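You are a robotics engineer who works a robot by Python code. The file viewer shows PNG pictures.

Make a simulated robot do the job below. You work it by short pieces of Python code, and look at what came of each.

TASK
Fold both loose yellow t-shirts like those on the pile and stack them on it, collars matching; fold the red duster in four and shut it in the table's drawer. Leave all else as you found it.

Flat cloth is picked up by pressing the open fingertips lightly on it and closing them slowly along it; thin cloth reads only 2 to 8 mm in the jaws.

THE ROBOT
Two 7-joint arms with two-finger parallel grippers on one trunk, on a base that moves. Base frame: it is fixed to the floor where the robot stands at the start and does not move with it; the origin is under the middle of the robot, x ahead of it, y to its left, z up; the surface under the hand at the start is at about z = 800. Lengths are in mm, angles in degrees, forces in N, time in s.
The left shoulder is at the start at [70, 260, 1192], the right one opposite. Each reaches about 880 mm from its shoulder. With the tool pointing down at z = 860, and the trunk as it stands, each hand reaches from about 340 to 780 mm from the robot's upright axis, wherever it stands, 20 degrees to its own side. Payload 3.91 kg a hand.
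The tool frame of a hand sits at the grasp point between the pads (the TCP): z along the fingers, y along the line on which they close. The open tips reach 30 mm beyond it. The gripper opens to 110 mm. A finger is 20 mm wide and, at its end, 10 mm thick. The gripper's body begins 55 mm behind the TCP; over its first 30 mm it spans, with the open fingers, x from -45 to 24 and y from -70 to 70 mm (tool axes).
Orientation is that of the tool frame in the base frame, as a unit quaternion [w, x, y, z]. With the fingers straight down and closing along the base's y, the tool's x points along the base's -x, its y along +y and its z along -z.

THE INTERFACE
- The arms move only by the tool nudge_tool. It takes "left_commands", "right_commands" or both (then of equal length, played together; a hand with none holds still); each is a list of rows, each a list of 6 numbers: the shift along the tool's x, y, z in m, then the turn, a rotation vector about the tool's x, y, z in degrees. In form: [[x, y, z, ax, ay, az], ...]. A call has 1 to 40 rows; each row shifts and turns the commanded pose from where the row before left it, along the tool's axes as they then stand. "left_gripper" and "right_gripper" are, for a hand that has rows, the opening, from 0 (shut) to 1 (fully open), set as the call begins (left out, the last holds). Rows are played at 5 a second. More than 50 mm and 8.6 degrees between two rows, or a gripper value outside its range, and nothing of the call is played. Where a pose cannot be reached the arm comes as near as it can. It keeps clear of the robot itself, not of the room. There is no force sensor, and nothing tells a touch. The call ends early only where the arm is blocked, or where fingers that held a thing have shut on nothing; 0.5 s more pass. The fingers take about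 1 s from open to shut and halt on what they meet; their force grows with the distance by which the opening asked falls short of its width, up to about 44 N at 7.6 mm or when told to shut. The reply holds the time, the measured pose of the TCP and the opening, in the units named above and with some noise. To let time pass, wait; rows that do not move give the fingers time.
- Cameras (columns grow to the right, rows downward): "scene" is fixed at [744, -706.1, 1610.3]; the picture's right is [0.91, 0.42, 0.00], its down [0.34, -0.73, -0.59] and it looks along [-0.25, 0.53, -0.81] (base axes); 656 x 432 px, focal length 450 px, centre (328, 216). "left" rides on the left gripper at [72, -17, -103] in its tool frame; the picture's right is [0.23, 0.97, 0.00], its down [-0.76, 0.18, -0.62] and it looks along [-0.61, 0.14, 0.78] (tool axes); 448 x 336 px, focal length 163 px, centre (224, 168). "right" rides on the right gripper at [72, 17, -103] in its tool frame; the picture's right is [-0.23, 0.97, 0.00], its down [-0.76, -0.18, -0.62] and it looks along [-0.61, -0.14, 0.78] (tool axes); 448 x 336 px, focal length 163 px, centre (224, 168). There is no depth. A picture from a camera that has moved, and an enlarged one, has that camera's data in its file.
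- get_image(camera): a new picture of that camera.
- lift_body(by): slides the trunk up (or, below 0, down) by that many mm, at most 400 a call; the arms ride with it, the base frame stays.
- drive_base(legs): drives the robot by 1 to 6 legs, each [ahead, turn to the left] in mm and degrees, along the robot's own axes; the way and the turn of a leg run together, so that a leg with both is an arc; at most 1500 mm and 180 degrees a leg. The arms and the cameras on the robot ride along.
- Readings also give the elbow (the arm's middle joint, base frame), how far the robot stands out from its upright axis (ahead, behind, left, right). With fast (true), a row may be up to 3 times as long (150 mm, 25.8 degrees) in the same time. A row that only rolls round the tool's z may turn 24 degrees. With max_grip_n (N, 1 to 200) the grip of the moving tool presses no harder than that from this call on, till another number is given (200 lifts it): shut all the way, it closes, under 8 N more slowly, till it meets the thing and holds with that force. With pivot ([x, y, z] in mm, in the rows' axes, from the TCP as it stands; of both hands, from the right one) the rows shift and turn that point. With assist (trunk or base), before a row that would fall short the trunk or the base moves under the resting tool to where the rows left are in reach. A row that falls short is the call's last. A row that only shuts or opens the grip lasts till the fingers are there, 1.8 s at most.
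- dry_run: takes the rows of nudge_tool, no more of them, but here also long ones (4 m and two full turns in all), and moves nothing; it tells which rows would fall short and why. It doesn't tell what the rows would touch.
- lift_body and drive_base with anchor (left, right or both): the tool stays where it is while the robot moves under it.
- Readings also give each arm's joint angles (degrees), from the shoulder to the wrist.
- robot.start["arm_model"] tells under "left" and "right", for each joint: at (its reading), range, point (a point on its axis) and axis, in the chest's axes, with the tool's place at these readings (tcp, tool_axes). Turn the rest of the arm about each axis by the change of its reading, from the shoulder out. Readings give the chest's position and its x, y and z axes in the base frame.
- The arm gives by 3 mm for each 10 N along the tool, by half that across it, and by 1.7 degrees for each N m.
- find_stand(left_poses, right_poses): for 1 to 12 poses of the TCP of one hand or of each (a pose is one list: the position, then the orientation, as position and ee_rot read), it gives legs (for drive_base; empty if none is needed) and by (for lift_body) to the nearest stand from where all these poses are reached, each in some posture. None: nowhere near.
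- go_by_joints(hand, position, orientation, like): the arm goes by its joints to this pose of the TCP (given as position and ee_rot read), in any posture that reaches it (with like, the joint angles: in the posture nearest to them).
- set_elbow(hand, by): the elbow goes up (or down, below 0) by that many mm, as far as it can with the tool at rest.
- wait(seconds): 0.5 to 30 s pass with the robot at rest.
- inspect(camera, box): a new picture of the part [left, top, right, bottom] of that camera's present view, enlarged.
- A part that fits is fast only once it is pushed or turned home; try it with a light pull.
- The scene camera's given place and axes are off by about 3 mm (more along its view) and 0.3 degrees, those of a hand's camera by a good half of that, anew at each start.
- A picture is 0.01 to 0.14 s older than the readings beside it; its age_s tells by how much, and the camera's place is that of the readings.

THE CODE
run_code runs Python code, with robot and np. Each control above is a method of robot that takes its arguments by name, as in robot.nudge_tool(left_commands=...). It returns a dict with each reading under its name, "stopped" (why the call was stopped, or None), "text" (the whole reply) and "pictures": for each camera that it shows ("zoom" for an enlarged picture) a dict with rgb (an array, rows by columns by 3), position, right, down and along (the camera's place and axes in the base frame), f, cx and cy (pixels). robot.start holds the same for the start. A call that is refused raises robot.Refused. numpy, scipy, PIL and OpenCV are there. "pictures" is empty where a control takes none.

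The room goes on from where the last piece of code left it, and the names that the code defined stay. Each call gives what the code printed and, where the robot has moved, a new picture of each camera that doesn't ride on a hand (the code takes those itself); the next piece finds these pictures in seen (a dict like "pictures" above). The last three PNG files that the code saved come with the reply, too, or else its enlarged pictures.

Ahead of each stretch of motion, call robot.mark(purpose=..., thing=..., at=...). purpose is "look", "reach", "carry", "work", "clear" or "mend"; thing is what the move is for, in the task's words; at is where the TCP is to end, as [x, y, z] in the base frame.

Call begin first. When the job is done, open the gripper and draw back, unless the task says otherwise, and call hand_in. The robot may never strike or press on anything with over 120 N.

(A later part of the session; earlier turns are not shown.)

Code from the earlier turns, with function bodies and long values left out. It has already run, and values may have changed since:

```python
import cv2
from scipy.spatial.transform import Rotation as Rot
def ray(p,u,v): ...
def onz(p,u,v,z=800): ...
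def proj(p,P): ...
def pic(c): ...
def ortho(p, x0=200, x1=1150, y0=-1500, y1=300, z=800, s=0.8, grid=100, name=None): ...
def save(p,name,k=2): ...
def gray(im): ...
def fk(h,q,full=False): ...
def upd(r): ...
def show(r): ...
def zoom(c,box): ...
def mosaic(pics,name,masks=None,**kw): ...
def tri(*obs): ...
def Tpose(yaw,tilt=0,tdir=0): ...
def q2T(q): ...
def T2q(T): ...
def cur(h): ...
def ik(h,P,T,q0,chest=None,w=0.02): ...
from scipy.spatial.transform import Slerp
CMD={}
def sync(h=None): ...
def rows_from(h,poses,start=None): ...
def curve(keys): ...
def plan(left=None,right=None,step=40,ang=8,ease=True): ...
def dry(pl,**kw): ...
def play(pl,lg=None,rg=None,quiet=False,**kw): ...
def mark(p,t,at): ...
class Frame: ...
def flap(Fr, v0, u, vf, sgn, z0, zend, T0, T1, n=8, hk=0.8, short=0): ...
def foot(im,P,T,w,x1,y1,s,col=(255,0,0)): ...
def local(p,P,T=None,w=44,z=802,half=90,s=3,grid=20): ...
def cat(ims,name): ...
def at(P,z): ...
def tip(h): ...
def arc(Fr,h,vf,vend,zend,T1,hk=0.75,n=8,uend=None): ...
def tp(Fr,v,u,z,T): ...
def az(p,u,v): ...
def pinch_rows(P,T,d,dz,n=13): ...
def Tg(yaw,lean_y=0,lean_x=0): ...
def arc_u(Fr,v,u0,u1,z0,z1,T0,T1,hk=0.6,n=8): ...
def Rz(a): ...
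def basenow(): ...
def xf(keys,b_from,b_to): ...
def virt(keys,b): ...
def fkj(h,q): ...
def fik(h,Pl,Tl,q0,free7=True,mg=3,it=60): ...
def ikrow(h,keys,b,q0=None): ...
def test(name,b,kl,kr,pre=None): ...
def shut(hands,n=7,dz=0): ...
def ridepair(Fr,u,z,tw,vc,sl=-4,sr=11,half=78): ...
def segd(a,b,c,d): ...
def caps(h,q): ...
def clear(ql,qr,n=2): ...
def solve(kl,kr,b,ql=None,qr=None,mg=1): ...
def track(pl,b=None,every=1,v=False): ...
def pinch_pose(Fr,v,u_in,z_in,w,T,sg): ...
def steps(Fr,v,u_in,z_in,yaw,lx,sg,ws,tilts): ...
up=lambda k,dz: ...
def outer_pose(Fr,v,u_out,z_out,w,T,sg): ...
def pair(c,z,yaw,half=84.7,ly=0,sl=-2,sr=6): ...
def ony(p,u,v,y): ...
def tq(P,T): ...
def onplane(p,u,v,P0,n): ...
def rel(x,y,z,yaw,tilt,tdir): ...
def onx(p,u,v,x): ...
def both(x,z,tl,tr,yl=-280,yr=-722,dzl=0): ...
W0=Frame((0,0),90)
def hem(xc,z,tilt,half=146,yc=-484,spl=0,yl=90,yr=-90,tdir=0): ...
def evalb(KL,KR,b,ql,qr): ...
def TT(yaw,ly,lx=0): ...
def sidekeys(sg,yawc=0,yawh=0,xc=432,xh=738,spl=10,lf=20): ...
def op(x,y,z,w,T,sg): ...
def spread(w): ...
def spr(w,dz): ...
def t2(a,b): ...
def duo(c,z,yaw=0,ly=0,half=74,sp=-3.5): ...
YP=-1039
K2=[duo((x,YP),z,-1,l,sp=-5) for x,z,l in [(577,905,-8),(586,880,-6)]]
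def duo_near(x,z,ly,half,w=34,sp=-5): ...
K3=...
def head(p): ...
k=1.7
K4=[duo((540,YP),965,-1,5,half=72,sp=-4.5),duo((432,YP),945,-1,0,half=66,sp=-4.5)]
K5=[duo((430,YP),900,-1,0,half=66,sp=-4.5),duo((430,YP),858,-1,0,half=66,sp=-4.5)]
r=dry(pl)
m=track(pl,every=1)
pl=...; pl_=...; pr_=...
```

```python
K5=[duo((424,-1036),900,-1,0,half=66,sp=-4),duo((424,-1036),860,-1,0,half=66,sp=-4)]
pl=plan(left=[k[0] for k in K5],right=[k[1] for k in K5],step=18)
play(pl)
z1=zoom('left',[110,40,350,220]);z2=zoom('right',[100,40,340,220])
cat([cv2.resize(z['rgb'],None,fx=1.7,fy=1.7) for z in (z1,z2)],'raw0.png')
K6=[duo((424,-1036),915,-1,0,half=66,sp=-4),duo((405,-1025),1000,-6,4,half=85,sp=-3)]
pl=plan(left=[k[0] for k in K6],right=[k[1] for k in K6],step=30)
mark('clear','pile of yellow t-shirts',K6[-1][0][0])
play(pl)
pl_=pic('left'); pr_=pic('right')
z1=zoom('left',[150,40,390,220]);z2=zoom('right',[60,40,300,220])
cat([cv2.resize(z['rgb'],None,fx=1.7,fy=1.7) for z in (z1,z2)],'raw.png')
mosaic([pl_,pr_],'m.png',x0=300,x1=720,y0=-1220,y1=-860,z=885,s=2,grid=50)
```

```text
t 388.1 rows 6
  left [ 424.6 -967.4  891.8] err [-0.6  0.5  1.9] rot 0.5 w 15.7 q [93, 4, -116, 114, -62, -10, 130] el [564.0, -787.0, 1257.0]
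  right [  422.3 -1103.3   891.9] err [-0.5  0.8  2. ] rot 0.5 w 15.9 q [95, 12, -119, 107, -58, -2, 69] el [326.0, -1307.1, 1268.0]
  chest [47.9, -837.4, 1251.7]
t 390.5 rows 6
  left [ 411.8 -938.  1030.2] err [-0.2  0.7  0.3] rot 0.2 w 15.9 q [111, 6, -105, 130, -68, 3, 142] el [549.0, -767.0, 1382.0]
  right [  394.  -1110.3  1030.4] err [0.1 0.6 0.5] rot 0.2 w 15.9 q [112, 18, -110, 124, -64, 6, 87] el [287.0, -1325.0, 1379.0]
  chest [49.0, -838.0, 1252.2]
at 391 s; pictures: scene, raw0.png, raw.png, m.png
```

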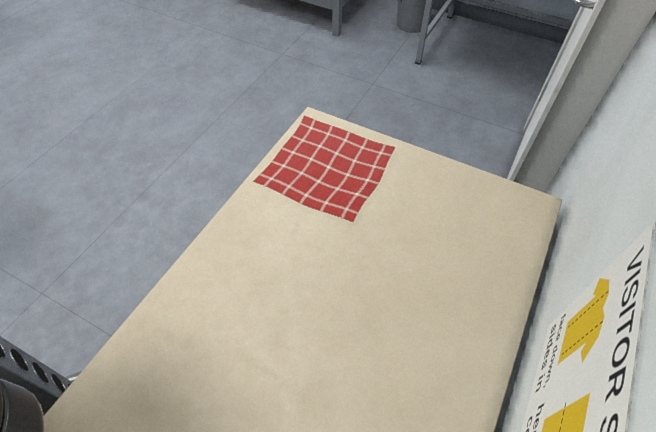

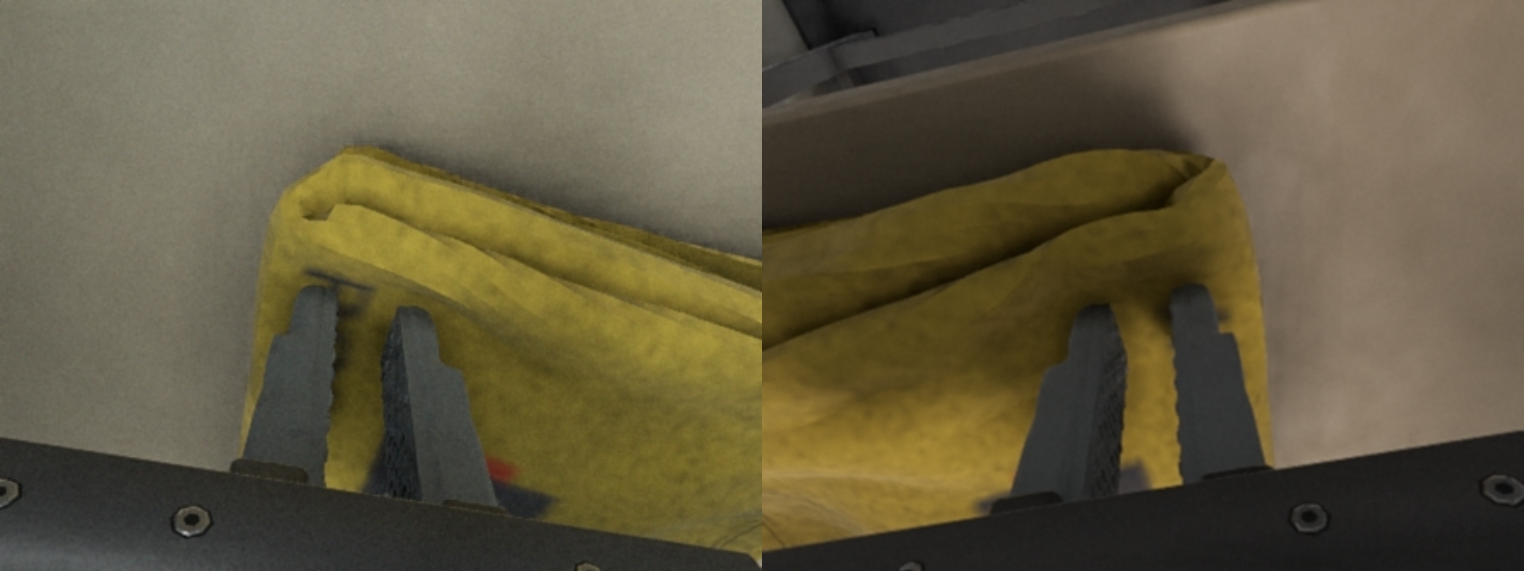

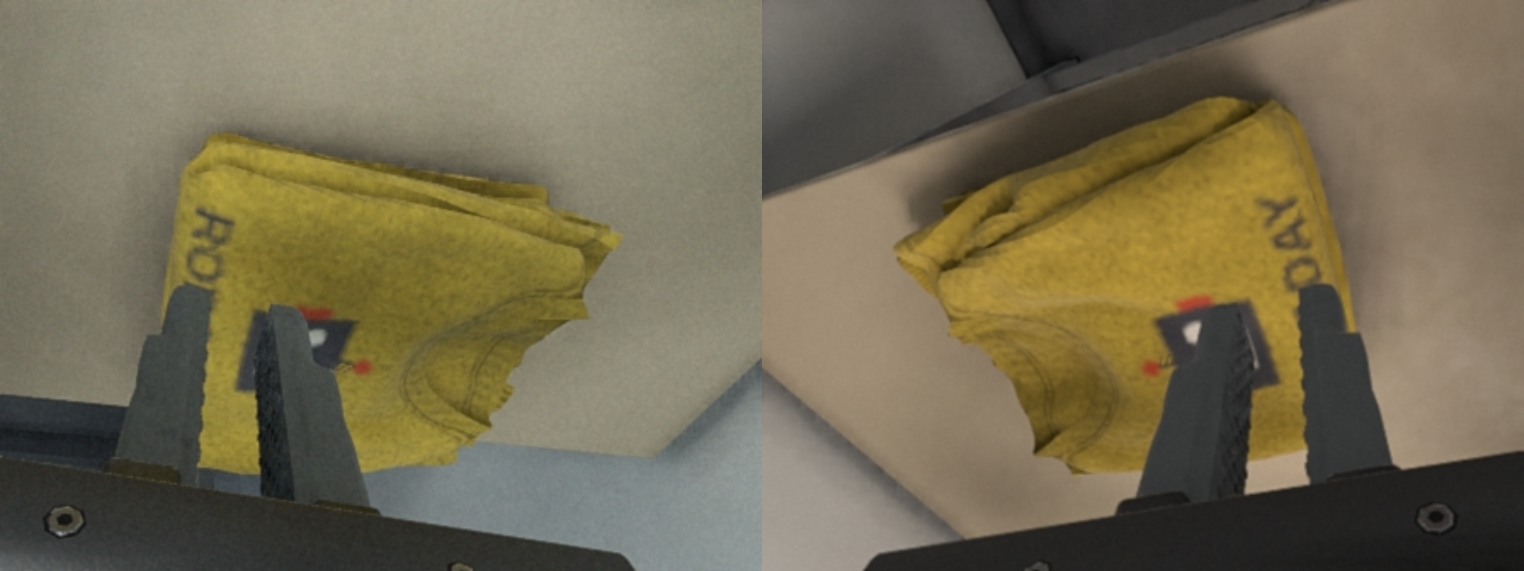

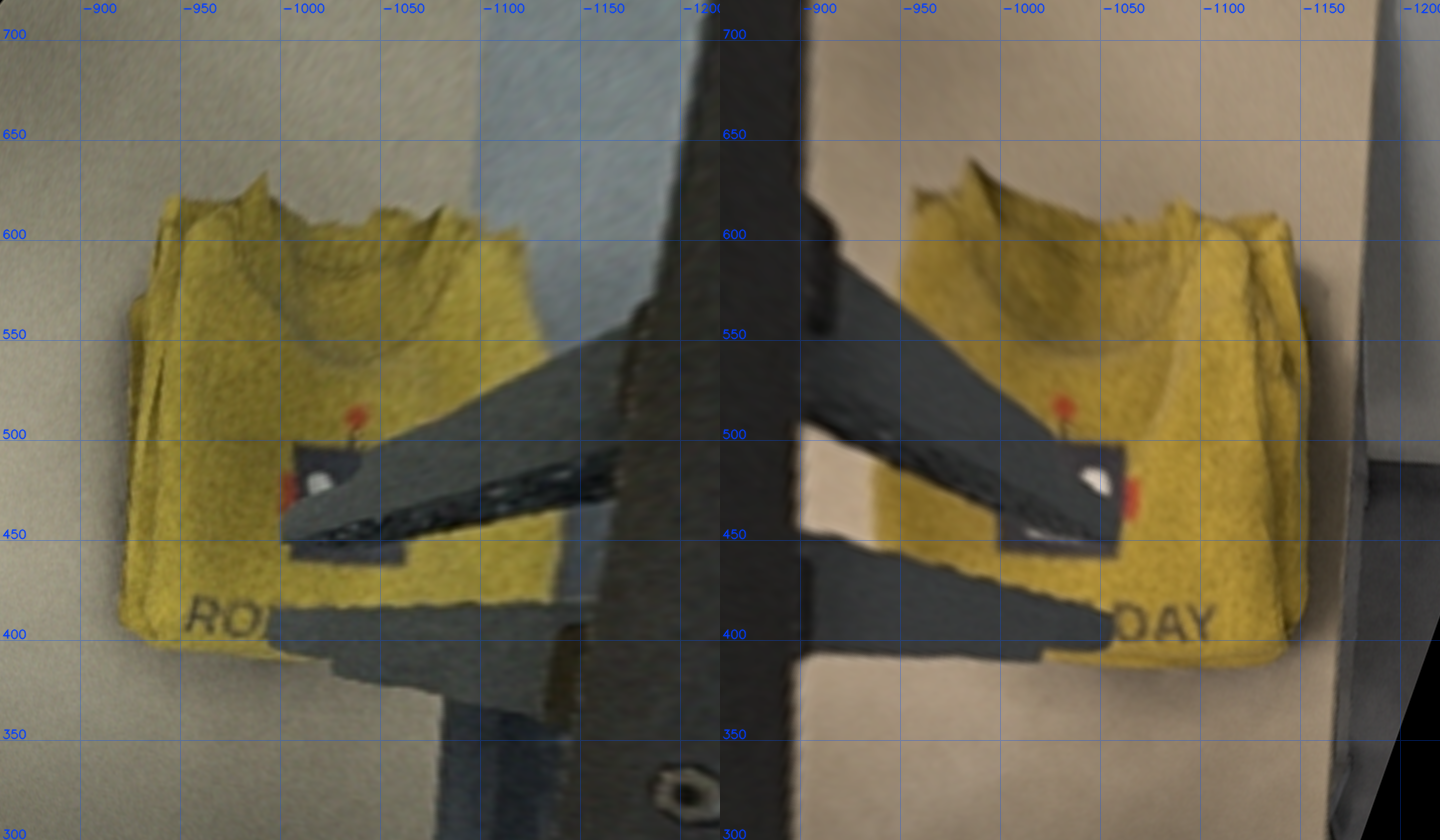

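```python
b=basenow(); print(b)
turn=90-b[3]; r_=(b[0]+85)/(1-np.sin(np.radians(b[3])))
legs=[[float(-r_*np.radians(turn)),float(turn)],[470,0]]; print(legs)
mark('reach','red duster',[540,85,870])
r=robot.drive_base(legs=legs); show(r); sync(); print(basenow())
if r['stopped']: print(r['text'][:500])
pD1=pic('left'); pD2=pic('right')
cat([cv2.resize(z['rgb'],None,fx=1.7,fy=1.7) for z in (pD1,pD2)],'raw.png')
print(proj(pD1,np.array([245,-90,725.])))
```

```text
[  49.         -838.         1252.2         -24.24812198]
[[-189.40871863571147, 114.24812197983462], [470, 0]]
t 398.2 stopped: None
  left [-136.5, -82.2, 1030.5] [0.02, -0.157, 0.987, 0.038] w 15.9 q [111.0, 6.0, -104.9, 130.2, -68.4, 3.4, 141.4] el [-349.0, -25.0, 1381.0]
  right [28.6, -29.1, 1030.5] [-0.032, 0.987, 0.155, -0.032] w 15.9 q [111.6, 17.6, -110.3, 124.5, -64.2, 5.6, 87.3] el [268.0, -39.0, 1378.0]
  base [-83.2, -452.4, 89.6] chest [-81.1, -455.2, 1252.3]
[ -81.1        -455.2        1252.3          89.63331202]
[159.49821184 178.0313684 ]
at 398 s; pictures: scene, raw.png
```

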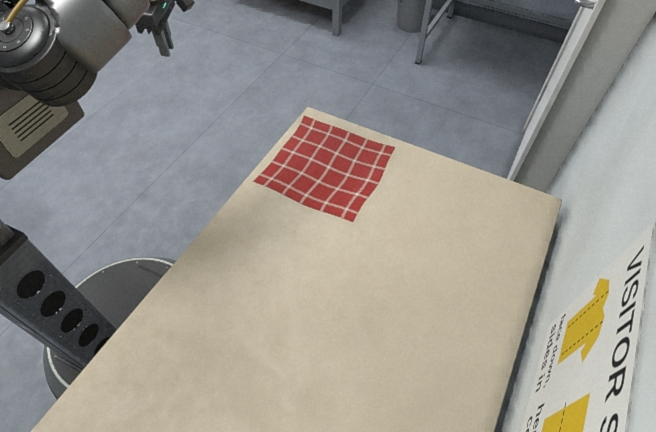

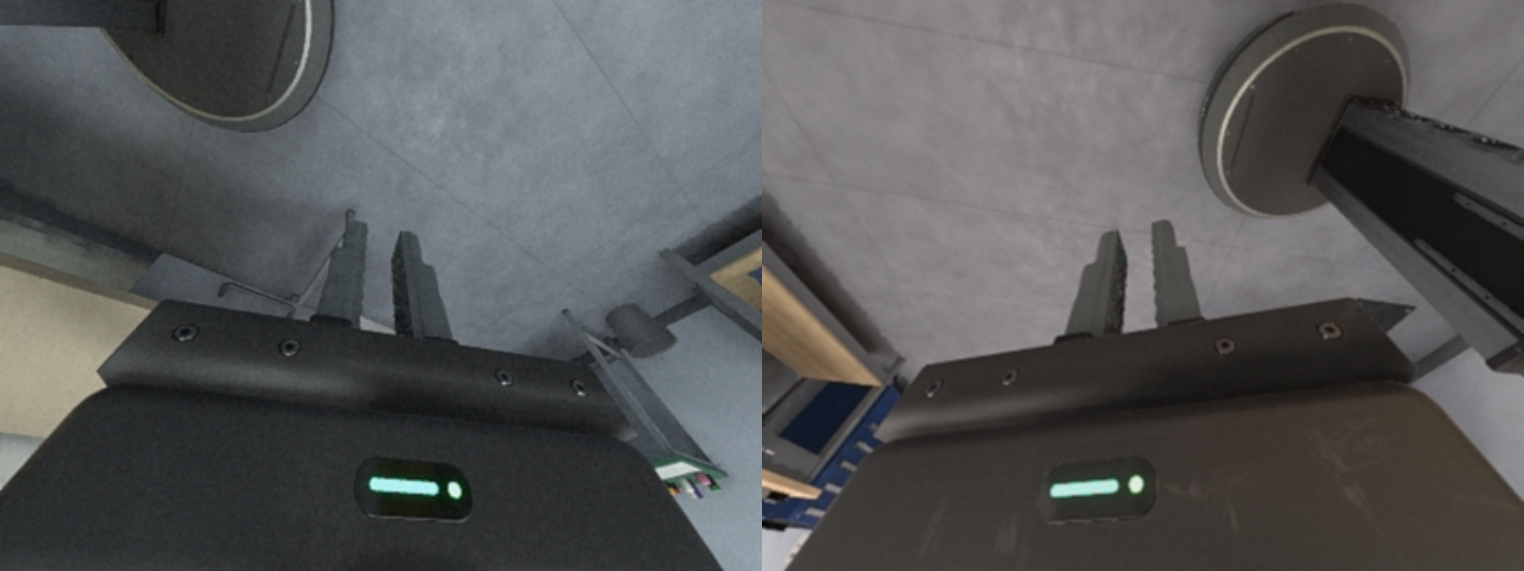

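```python
zD1=zoom('left',[65,125,215,200]); save(zD1,'zD1.png',3); print(zD1['rgb'].shape,zD1['position'])
```

```text
(336, 448, 3) [-202.8 -129.2 1128.3]
at 398 s; pictures: zD1.png
```

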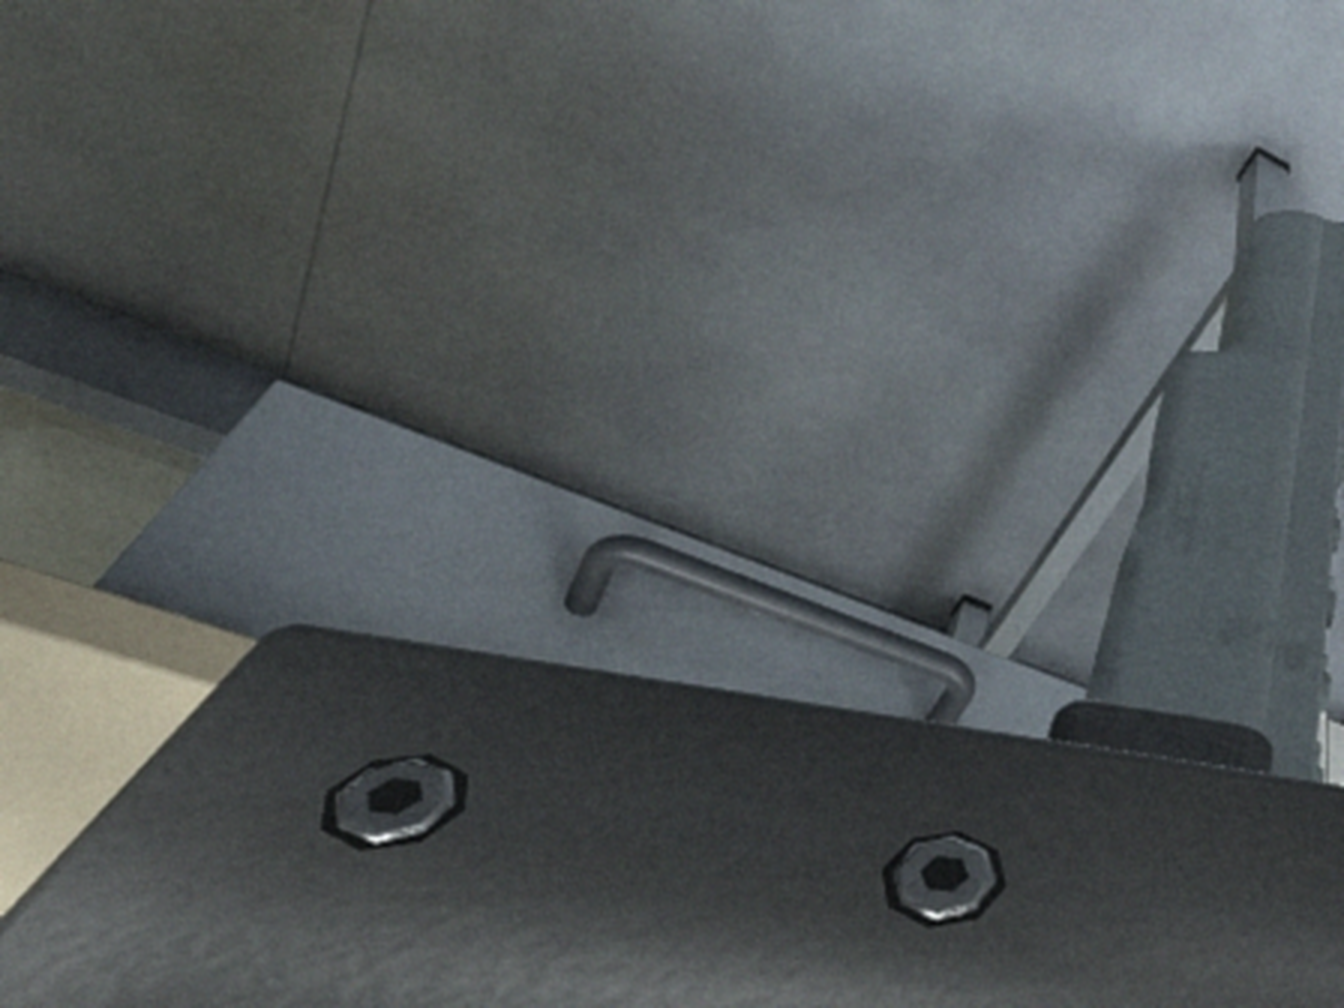

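```python
b=basenow()
r=robot.drive_base(legs=[[float(-12-b[1]),0],[0,float(-2-b[3])]]); show(r); sync(); print(basenow())
if r['stopped']: print(r['text'][:500])
pD3=pic('left'); pD4=pic('right'); ps=pic('scene')
cat([cv2.resize(z['rgb'],None,fx=1.7,fy=1.7) for z in (pD3,pD4)],'raw.png')
mosaic([ps,pD3,pD4],'m.png',x0=200,x1=620,y0=-220,y1=160,z=801,s=1.4,grid=50)
print(proj(pD3,np.array([245,-90,725.])),proj(pD4,np.array([245,-90,725.])))
```

```text
t 404.9 stopped: None
  left [294.8, 33.0, 1030.3] [0.041, 0.602, 0.797, 0.013] w 15.9 q [111.1, 6.0, -104.8, 130.2, -68.4, 3.5, 141.4] el [358.0, 242.0, 1381.0]
  right [341.5, -133.9, 1029.8] [-0.044, 0.796, -0.603, 0.001] w 15.9 q [111.6, 17.6, -110.3, 124.5, -64.2, 5.6, 87.3] el [322.0, -374.0, 1378.0]
  base [-80.1, -10.1, -2.6] chest [-79.9, -8.1, 1252.2]
[ -79.9          -8.1        1252.2          -2.50473509]
[175.3738448  109.37005232] [271.77919419  94.7565109 ]
at 405 s; pictures: scene, raw.png, m.png
```

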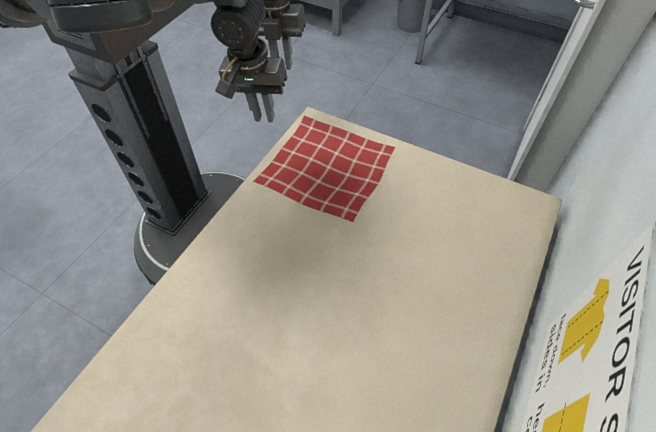

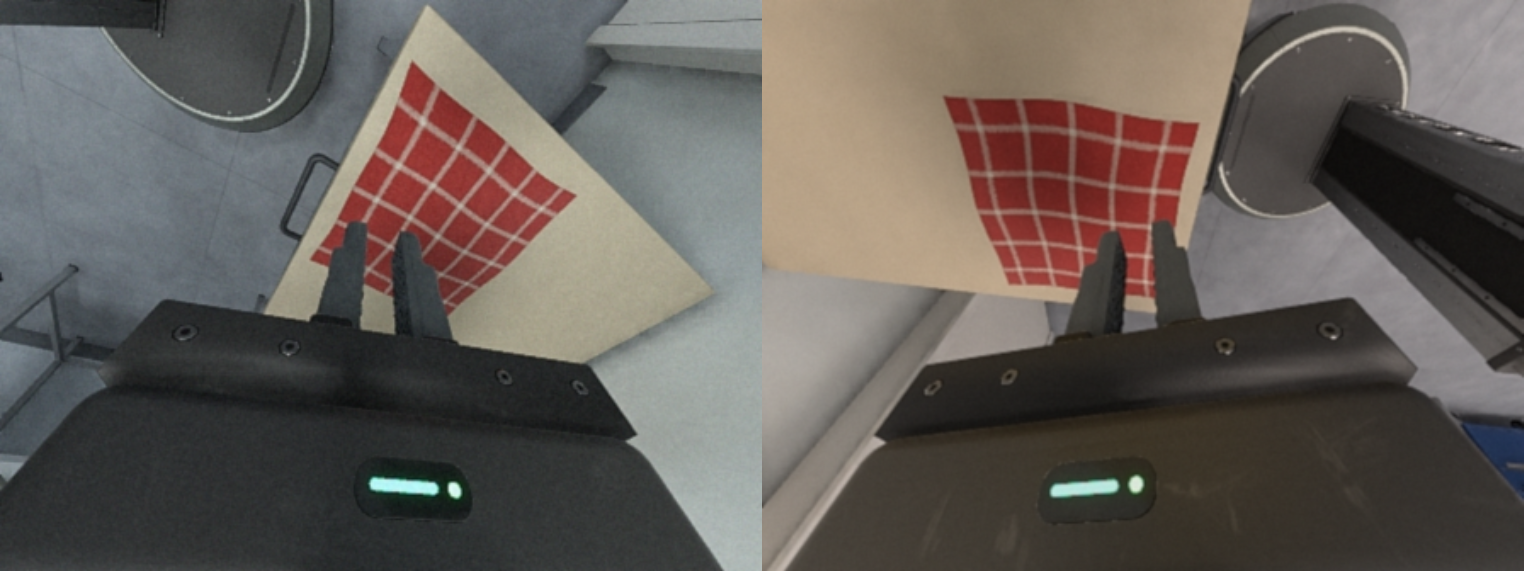

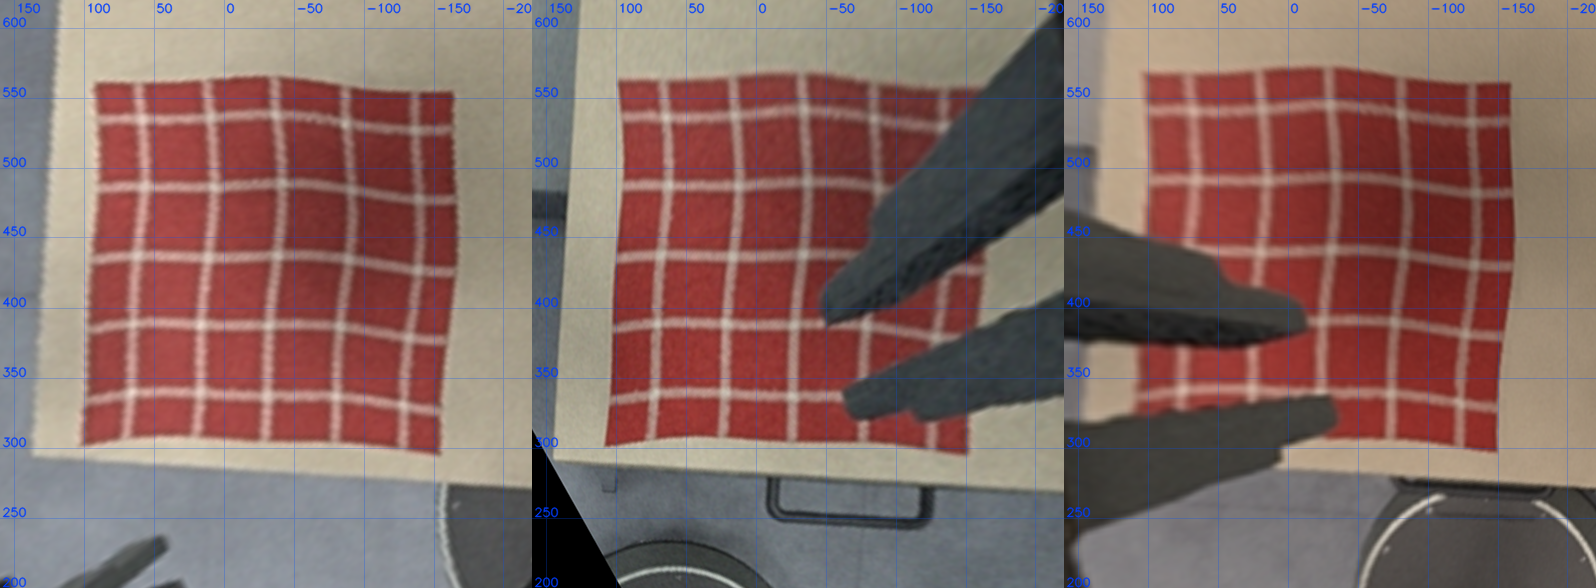

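```python
zD3=zoom('left',[140,80,230,148]); save(zD3,'zD3.png',2.4)
zD4=zoom('right',[235,55,315,125]); save(zD4,'zD4.png',2)
```

```text
at 405 s; pictures: zD3.png, zD4.png
```

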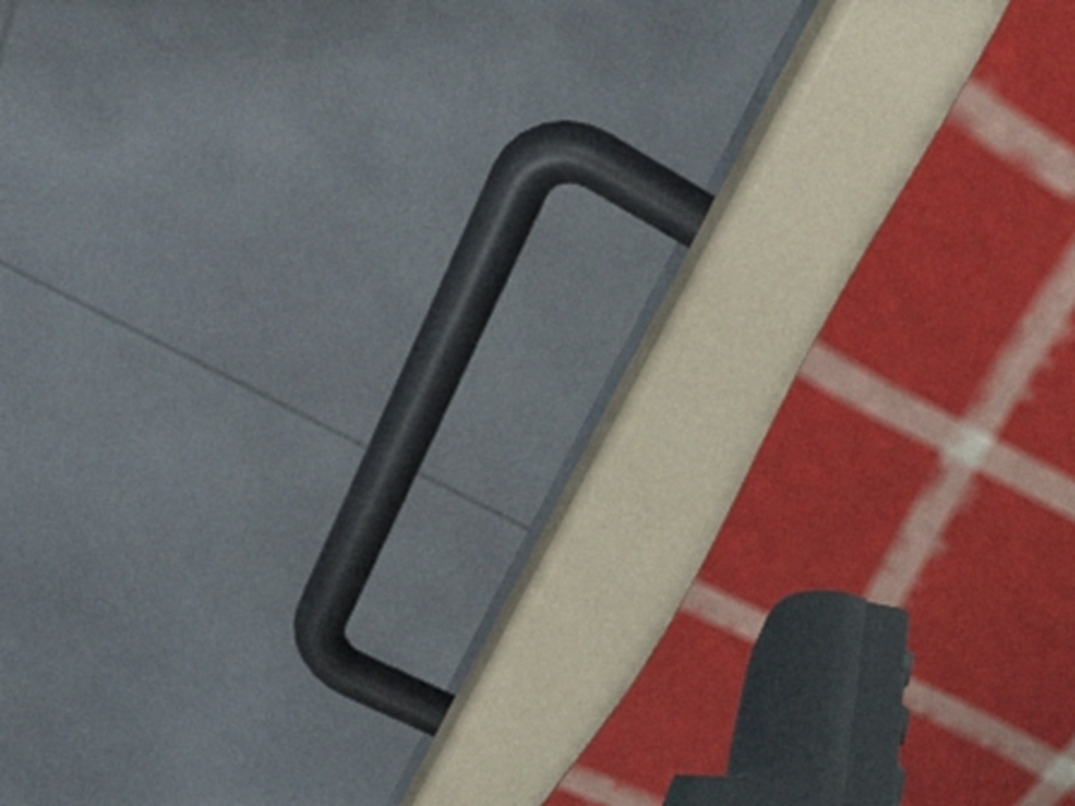

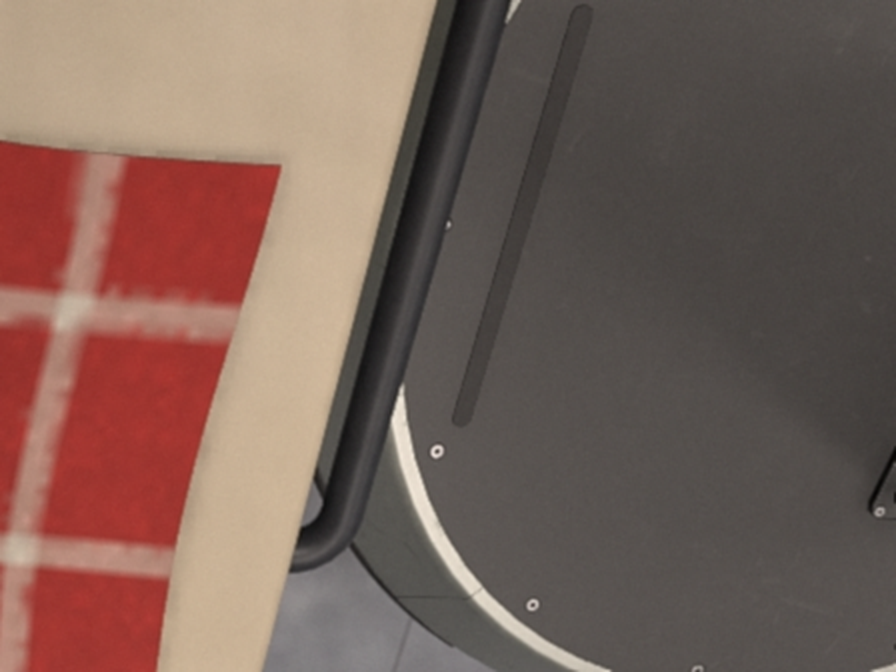

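```python
HL=tri((zD3,555/2.4,153/2.4),(zD1,958/3,672/3),(zD4,328/2,545/2)); HR=tri((zD3,325/2.4,648/2.4),(zD1,612/3,552/3))
print(HL,HR)
print('post base R',onx(zD1,581/3,606/3,279), 'front corner',onx(zD1,279/3,380/3,275),onx(zD1,97/3,583/3,275))
print('table edge',onz(zD3,835/2.4,2/2.4,800),onz(zD3,415/2.4,800/2.4,800))
for p in (pD3,pD4,ps): pass
b=basenow()
for th in (30,40,50,60,75):
    for yaw in (-92.5,87.5):
        T=Tpose(yaw,th,-2.5); P=np.array([244,-100,712.])
        print(th,yaw); ikrow('right',[(P-15*T[:,2],T)],b)
```

```text
(array([255.5, -44.2, 712.7]), array([0.4, 1.1, 1.4])) (array([ 247.4, -176.3,  715.4]), array([0.8, 0.8]))
post base R [ 279.         -181.00086562  717.80603048] front corner [ 275.         -305.06967456  661.49431042] [ 275.         -305.22931611  771.01054804]
table edge [284.1637903  26.8613261 800.       ] [ 273.54392155 -144.80197689  800.        ]
30 -92.5
    right [ 237. -100.  725.] rel [ 320.  -78. -527.] [65, -15, -144, 108, -81, -58, 145] 1.1 el [ 387. -142. -172.]
30 87.5
    right [ 237. -100.  725.] rel [ 320.  -78. -527.] [65, -15, -144, 108, -81, -58, -34] 1.1 el [ 387. -142. -172.]
40 -92.5
    right [ 234. -100.  723.] rel [ 318.  -78. -529.] [66, -20, -144, 104, -81, -52, 145] 42.1 el [ 380. -113. -163.]
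40 87.5
    right [ 234. -100.  723.] rel [ 318.  -78. -529.] [66, -20, -144, 104, -81, -52, -34] 42.1 el [ 380. -113. -163.]
50 -92.5
    right [233. -99. 722.] rel [ 316.  -78. -531.] [31, 11, -101, 102, -77, -110, 88] 0.2 el [ 264. -307. -323.]
50 87.5
    right [233. -99. 722.] rel [ 316.  -78. -531.] [64, -20, -144, 99, -81, -56, -36] 70.2 el [ 374. -113. -174.]
60 -92.5
    right [231. -99. 720.] rel [ 315.  -78. -533.] [59, -20, -144, 91, -81, -62, 139] 97.8 el [ 358. -113. -198.]
60 87.5
    right [231. -99. 720.] rel [ 315.  -78. -533.] [59, -20, -144, 91, -81, -62, -40] 97.8 el [ 358. -113. -198.]
75 -92.5
    right [230. -99. 716.] rel [ 313.  -78. -536.] [47, -2, -144, 92, -28, -112, 81] 37.3 el [ 330. -224. -274.]
75 87.5
    right [230. -99. 716.] rel [ 313.  -78. -536.] [47, -2, -144, 92, -28, -112, -98] 37.3 el [ 330. -224. -274.]
at 405 s; pictures: none, as the robot has not moved
```

```python
gL=op(569,80,798,38,Tg(90,-2.5,0),-1); gR=op(564,-142,798,38,Tg(-90,2.5,0),1)
kl=[tq((440,65,950),Tg(97,0,-1)),up(gL,55)]; kr=[tq((460,-140,950),Tg(-83,0,-1)),up(gR,55)]
pl=plan(left=kl+[gL],right=kr+[gR]); r=dry(pl); m=track(pl,every=3)
if 'short' not in r['text']:
    pl=plan(left=kl,right=kr)
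    mark('reach','red duster',gL[0])
    play(pl,lg=38,rg=38)
    pl_=pic('left'); pr_=pic('right')
    cat([local(pl_,gL[0],gL[1],38,z=801,half=70,s=4),local(pr_,gR[0],gR[1],38,z=801,half=70,s=4)],'loc.png')
```

```text
dry 11 rows: every row is in reach
clearance [92, 108, 102, 84]
t 407.2 rows 9
  left [550.4  80.  884.4] err [-0.9  0.   0.2] rot 0.2 w 37.8 q [92, 0, -128, 56, -59, 25, 63] el [379.0, 209.0, 1248.0]
  right [ 546.1 -142.1  884.5] err [-0.2 -0.1  0.3] rot 0.2 w 37.8 q [91, -2, -127, 51, -62, 25, 55] el [358.0, -250.0, 1239.0]
  chest [-80.2, -8.8, 1252.0]
at 407 s; pictures: scene, loc.png
```

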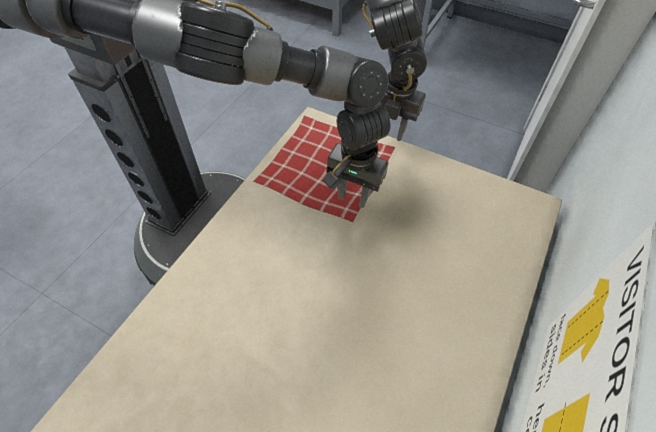

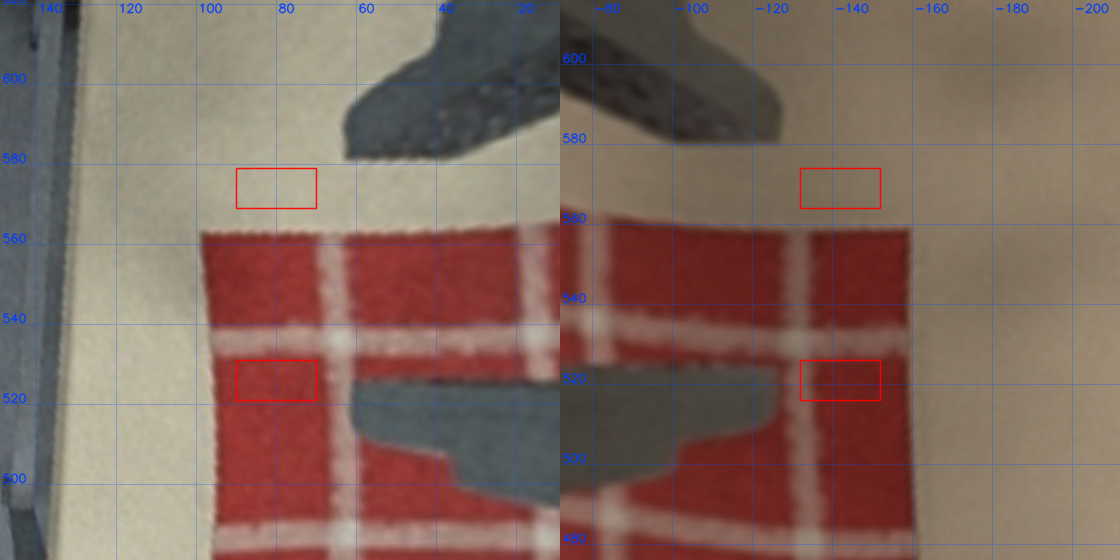

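```python
gL=op(566.5,81,798,38,Tg(90,-1.5,0),-1); gR=op(562,-143,798,38,Tg(-90,1.5,0),1)
pl=plan(left=[up(gL,18),gL],right=[up(gR,18),gR],step=18); play(pl)
mark('work','red duster (first fold)',gL[0])
shut(['left','right'],7)
z1=zoom('left',[130,70,320,212]);z2=zoom('right',[130,70,320,212]); ps=pic('scene'); pl_=pic('left'); pr_=pic('right')
cat([cv2.resize(z['rgb'],None,fx=1.7,fy=1.7) for z in (z1,z2)],'raw.png')
mosaic([ps,pl_,pr_],'m.png',x0=250,x1=620,y0=-220,y1=160,z=801,s=1.4,grid=50)
print(tip('left'),tip('right'))
```

```text
t 408.7 rows 5
  left [547.8  81.1 831. ] err [-0.5  0.1  2.3] rot 0.4 w 37.8 q [85, 0, -126, 50, -59, 20, 59] el [375.0, 204.0, 1201.0]
  right [ 544.3 -142.6  831. ] err [0.5 0.4 2.3] rot 0.3 w 38.1 q [85, -4, -129, 45, -58, 23, 54] el [353.0, -240.0, 1198.0]
  chest [-81.0, -8.6, 1252.3]
t 411.3 rows 1
  left [547.7  80.3 831.4] err [-0.6 -0.7  2.7] rot 0.2 w 2.4 q [85, -1, -126, 49, -59, 20, 59] el [375.0, 202.0, 1201.0]
  right [ 543.9 -142.9  831.4] err [0.1 0.1 2.7] rot 0.3 w 2.4 q [85, -4, -129, 45, -58, 23, 54] el [353.0, -241.0, 1198.0]
  chest [-81.4, -8.8, 1252.1]
[547.50651083  81.         798.7591315 ] [ 543.00651083 -143.          798.7591315 ]
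at 411 s; pictures: scene, raw.png, m.png
```

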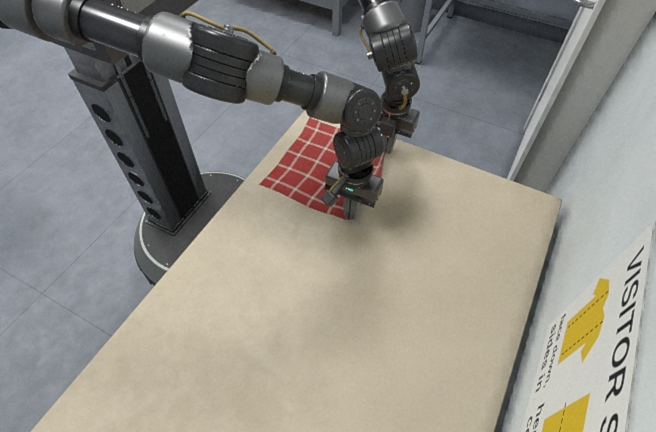

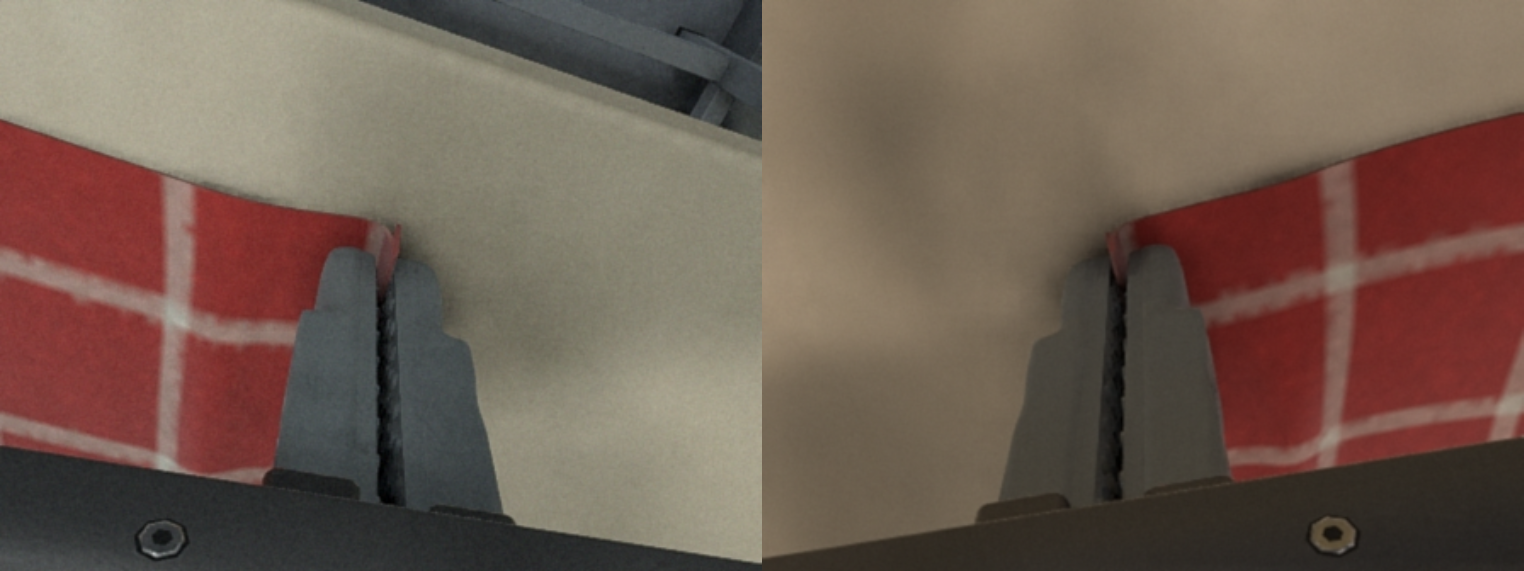

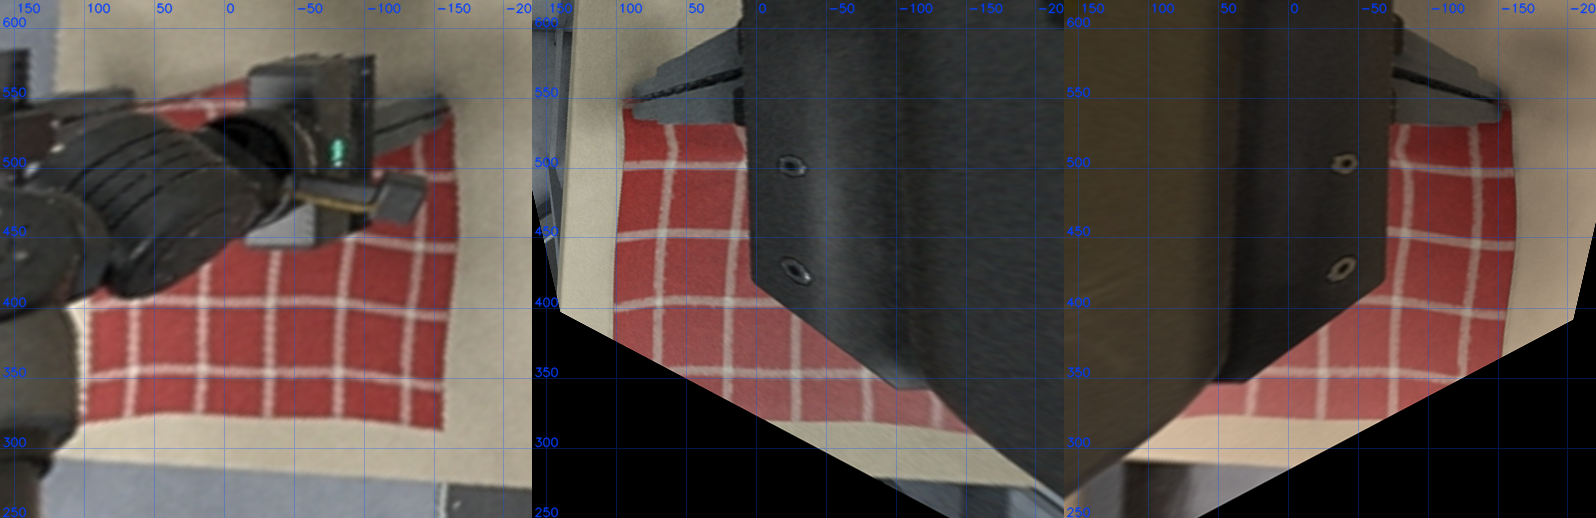

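```python
kl=arc_u(W0,0,0,0,0,0,np.eye(3),np.eye(3)) if False else None
def arc2(P0,P1,T0,T1,hk=0.75,n=8,pw=1.3):
    P0=np.array(P0,float);P1=np.array(P1,float); rad=np.linalg.norm((P1-P0)[:2])/2; keys=[]
    for i in range(1,n+1):
        a=np.pi*i/n; s=(1-np.cos(a))/2
        T=Slerp([0,1],Rot.from_matrix([T0,T1]))(i/n).as_matrix()
        P=P0+(P1-P0)*s+[0,0,hk*rad*max(np.sin(a),0)**pw]; keys.append(tq(P,T))
    return keys
kl=arc2(at(tip('left'),802),(354,88,809),CMD['left'][1],Tg(90,20,0))
kr=arc2(at(tip('right'),802),(350,-136,809),CMD['right'][1],Tg(-90,-20,0))
pl=plan(left=kl,right=kr,step=22); r=dry(pl); m=track(pl,every=3)
if 'short' not in r['text']:
    mark('work','red duster (first fold)',kl[-1][0])
    play(pl,lg=0,rg=0,max_grip_n=15)
    ps=pic('scene'); pl_=pic('left'); pr_=pic('right')
    cat([cv2.resize(z['rgb'],None,fx=1.7,fy=1.7) for z in (pl_,pr_)],'raw.png')
    mosaic([ps,pl_,pr_],'m.png',x0=250,x1=520,y0=-220,y1=160,z=802,s=1.4,grid=50)
```

```text
dry 14 rows: every row is in reach
clearance [94, 117, 121, 112, 91]
t 414.6 rows 14
  left [342.6  87.4 837.7] err [-1.1 -0.6  0.5] rot 0.3 w 2.7 q [86, 7, -124, 119, -69, -39, 115] el [378.0, 253.0, 1207.0]
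  right [ 340.  -136.2  837.4] err [ 0.3 -0.2  0.2] rot 0.1 w 2.7 q [85, 9, -123, 118, -67, -39, 106] el [352.0, -319.0, 1204.0]
  chest [-79.8, -9.0, 1251.7]
at 415 s; pictures: scene, raw.png, m.png
```

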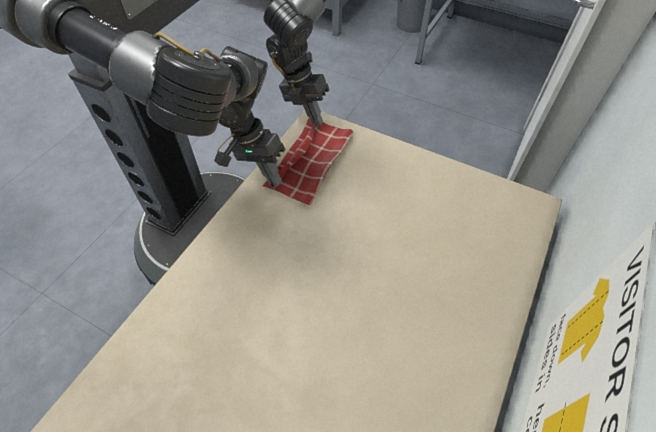

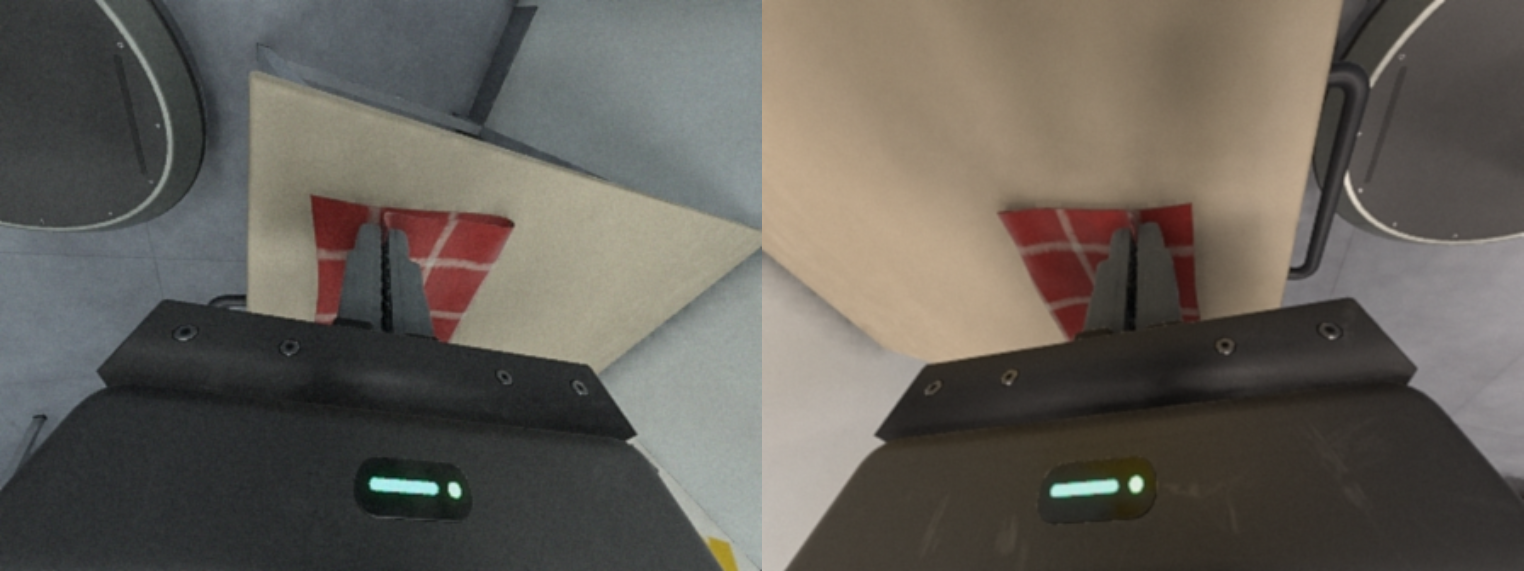

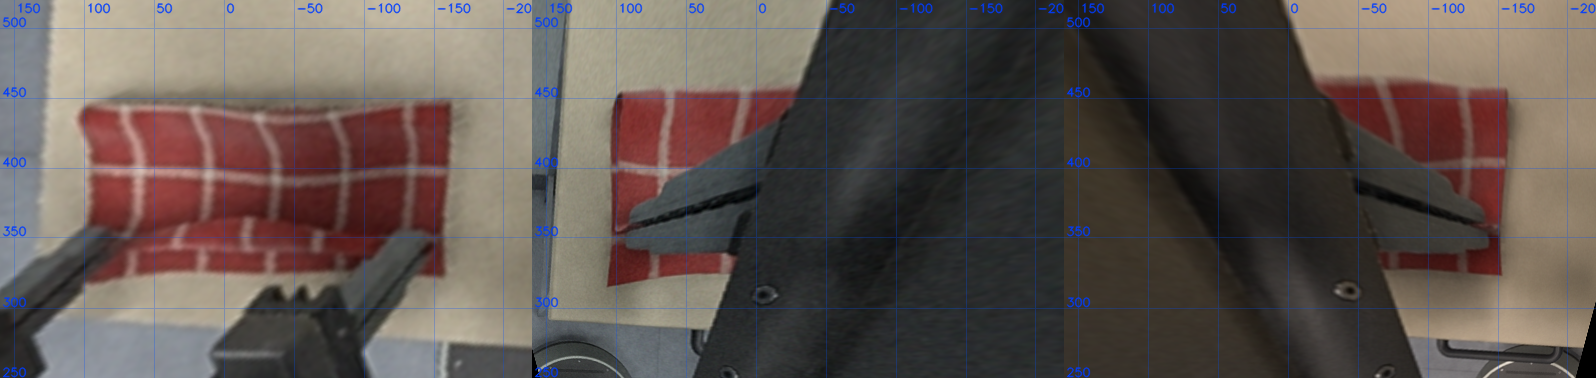

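```python
mark('work','red duster (smooth the edge)',[310,88,840])
play({h:[CMD[h]] for h in CMD},lg=26,rg=26,max_grip_n=200,quiet=True)
z1=zoom('left',[130,70,320,212]);z2=zoom('right',[130,70,320,212]); zs=zoom('scene',[240,100,380,215])
cat([cv2.resize(z['rgb'],None,fx=1.7,fy=1.7) for z in (z1,z2)],'raw.png'); save(zs,'zs.png',1.6)
```

```text
at 416 s; pictures: scene, raw.png, zs.png
```

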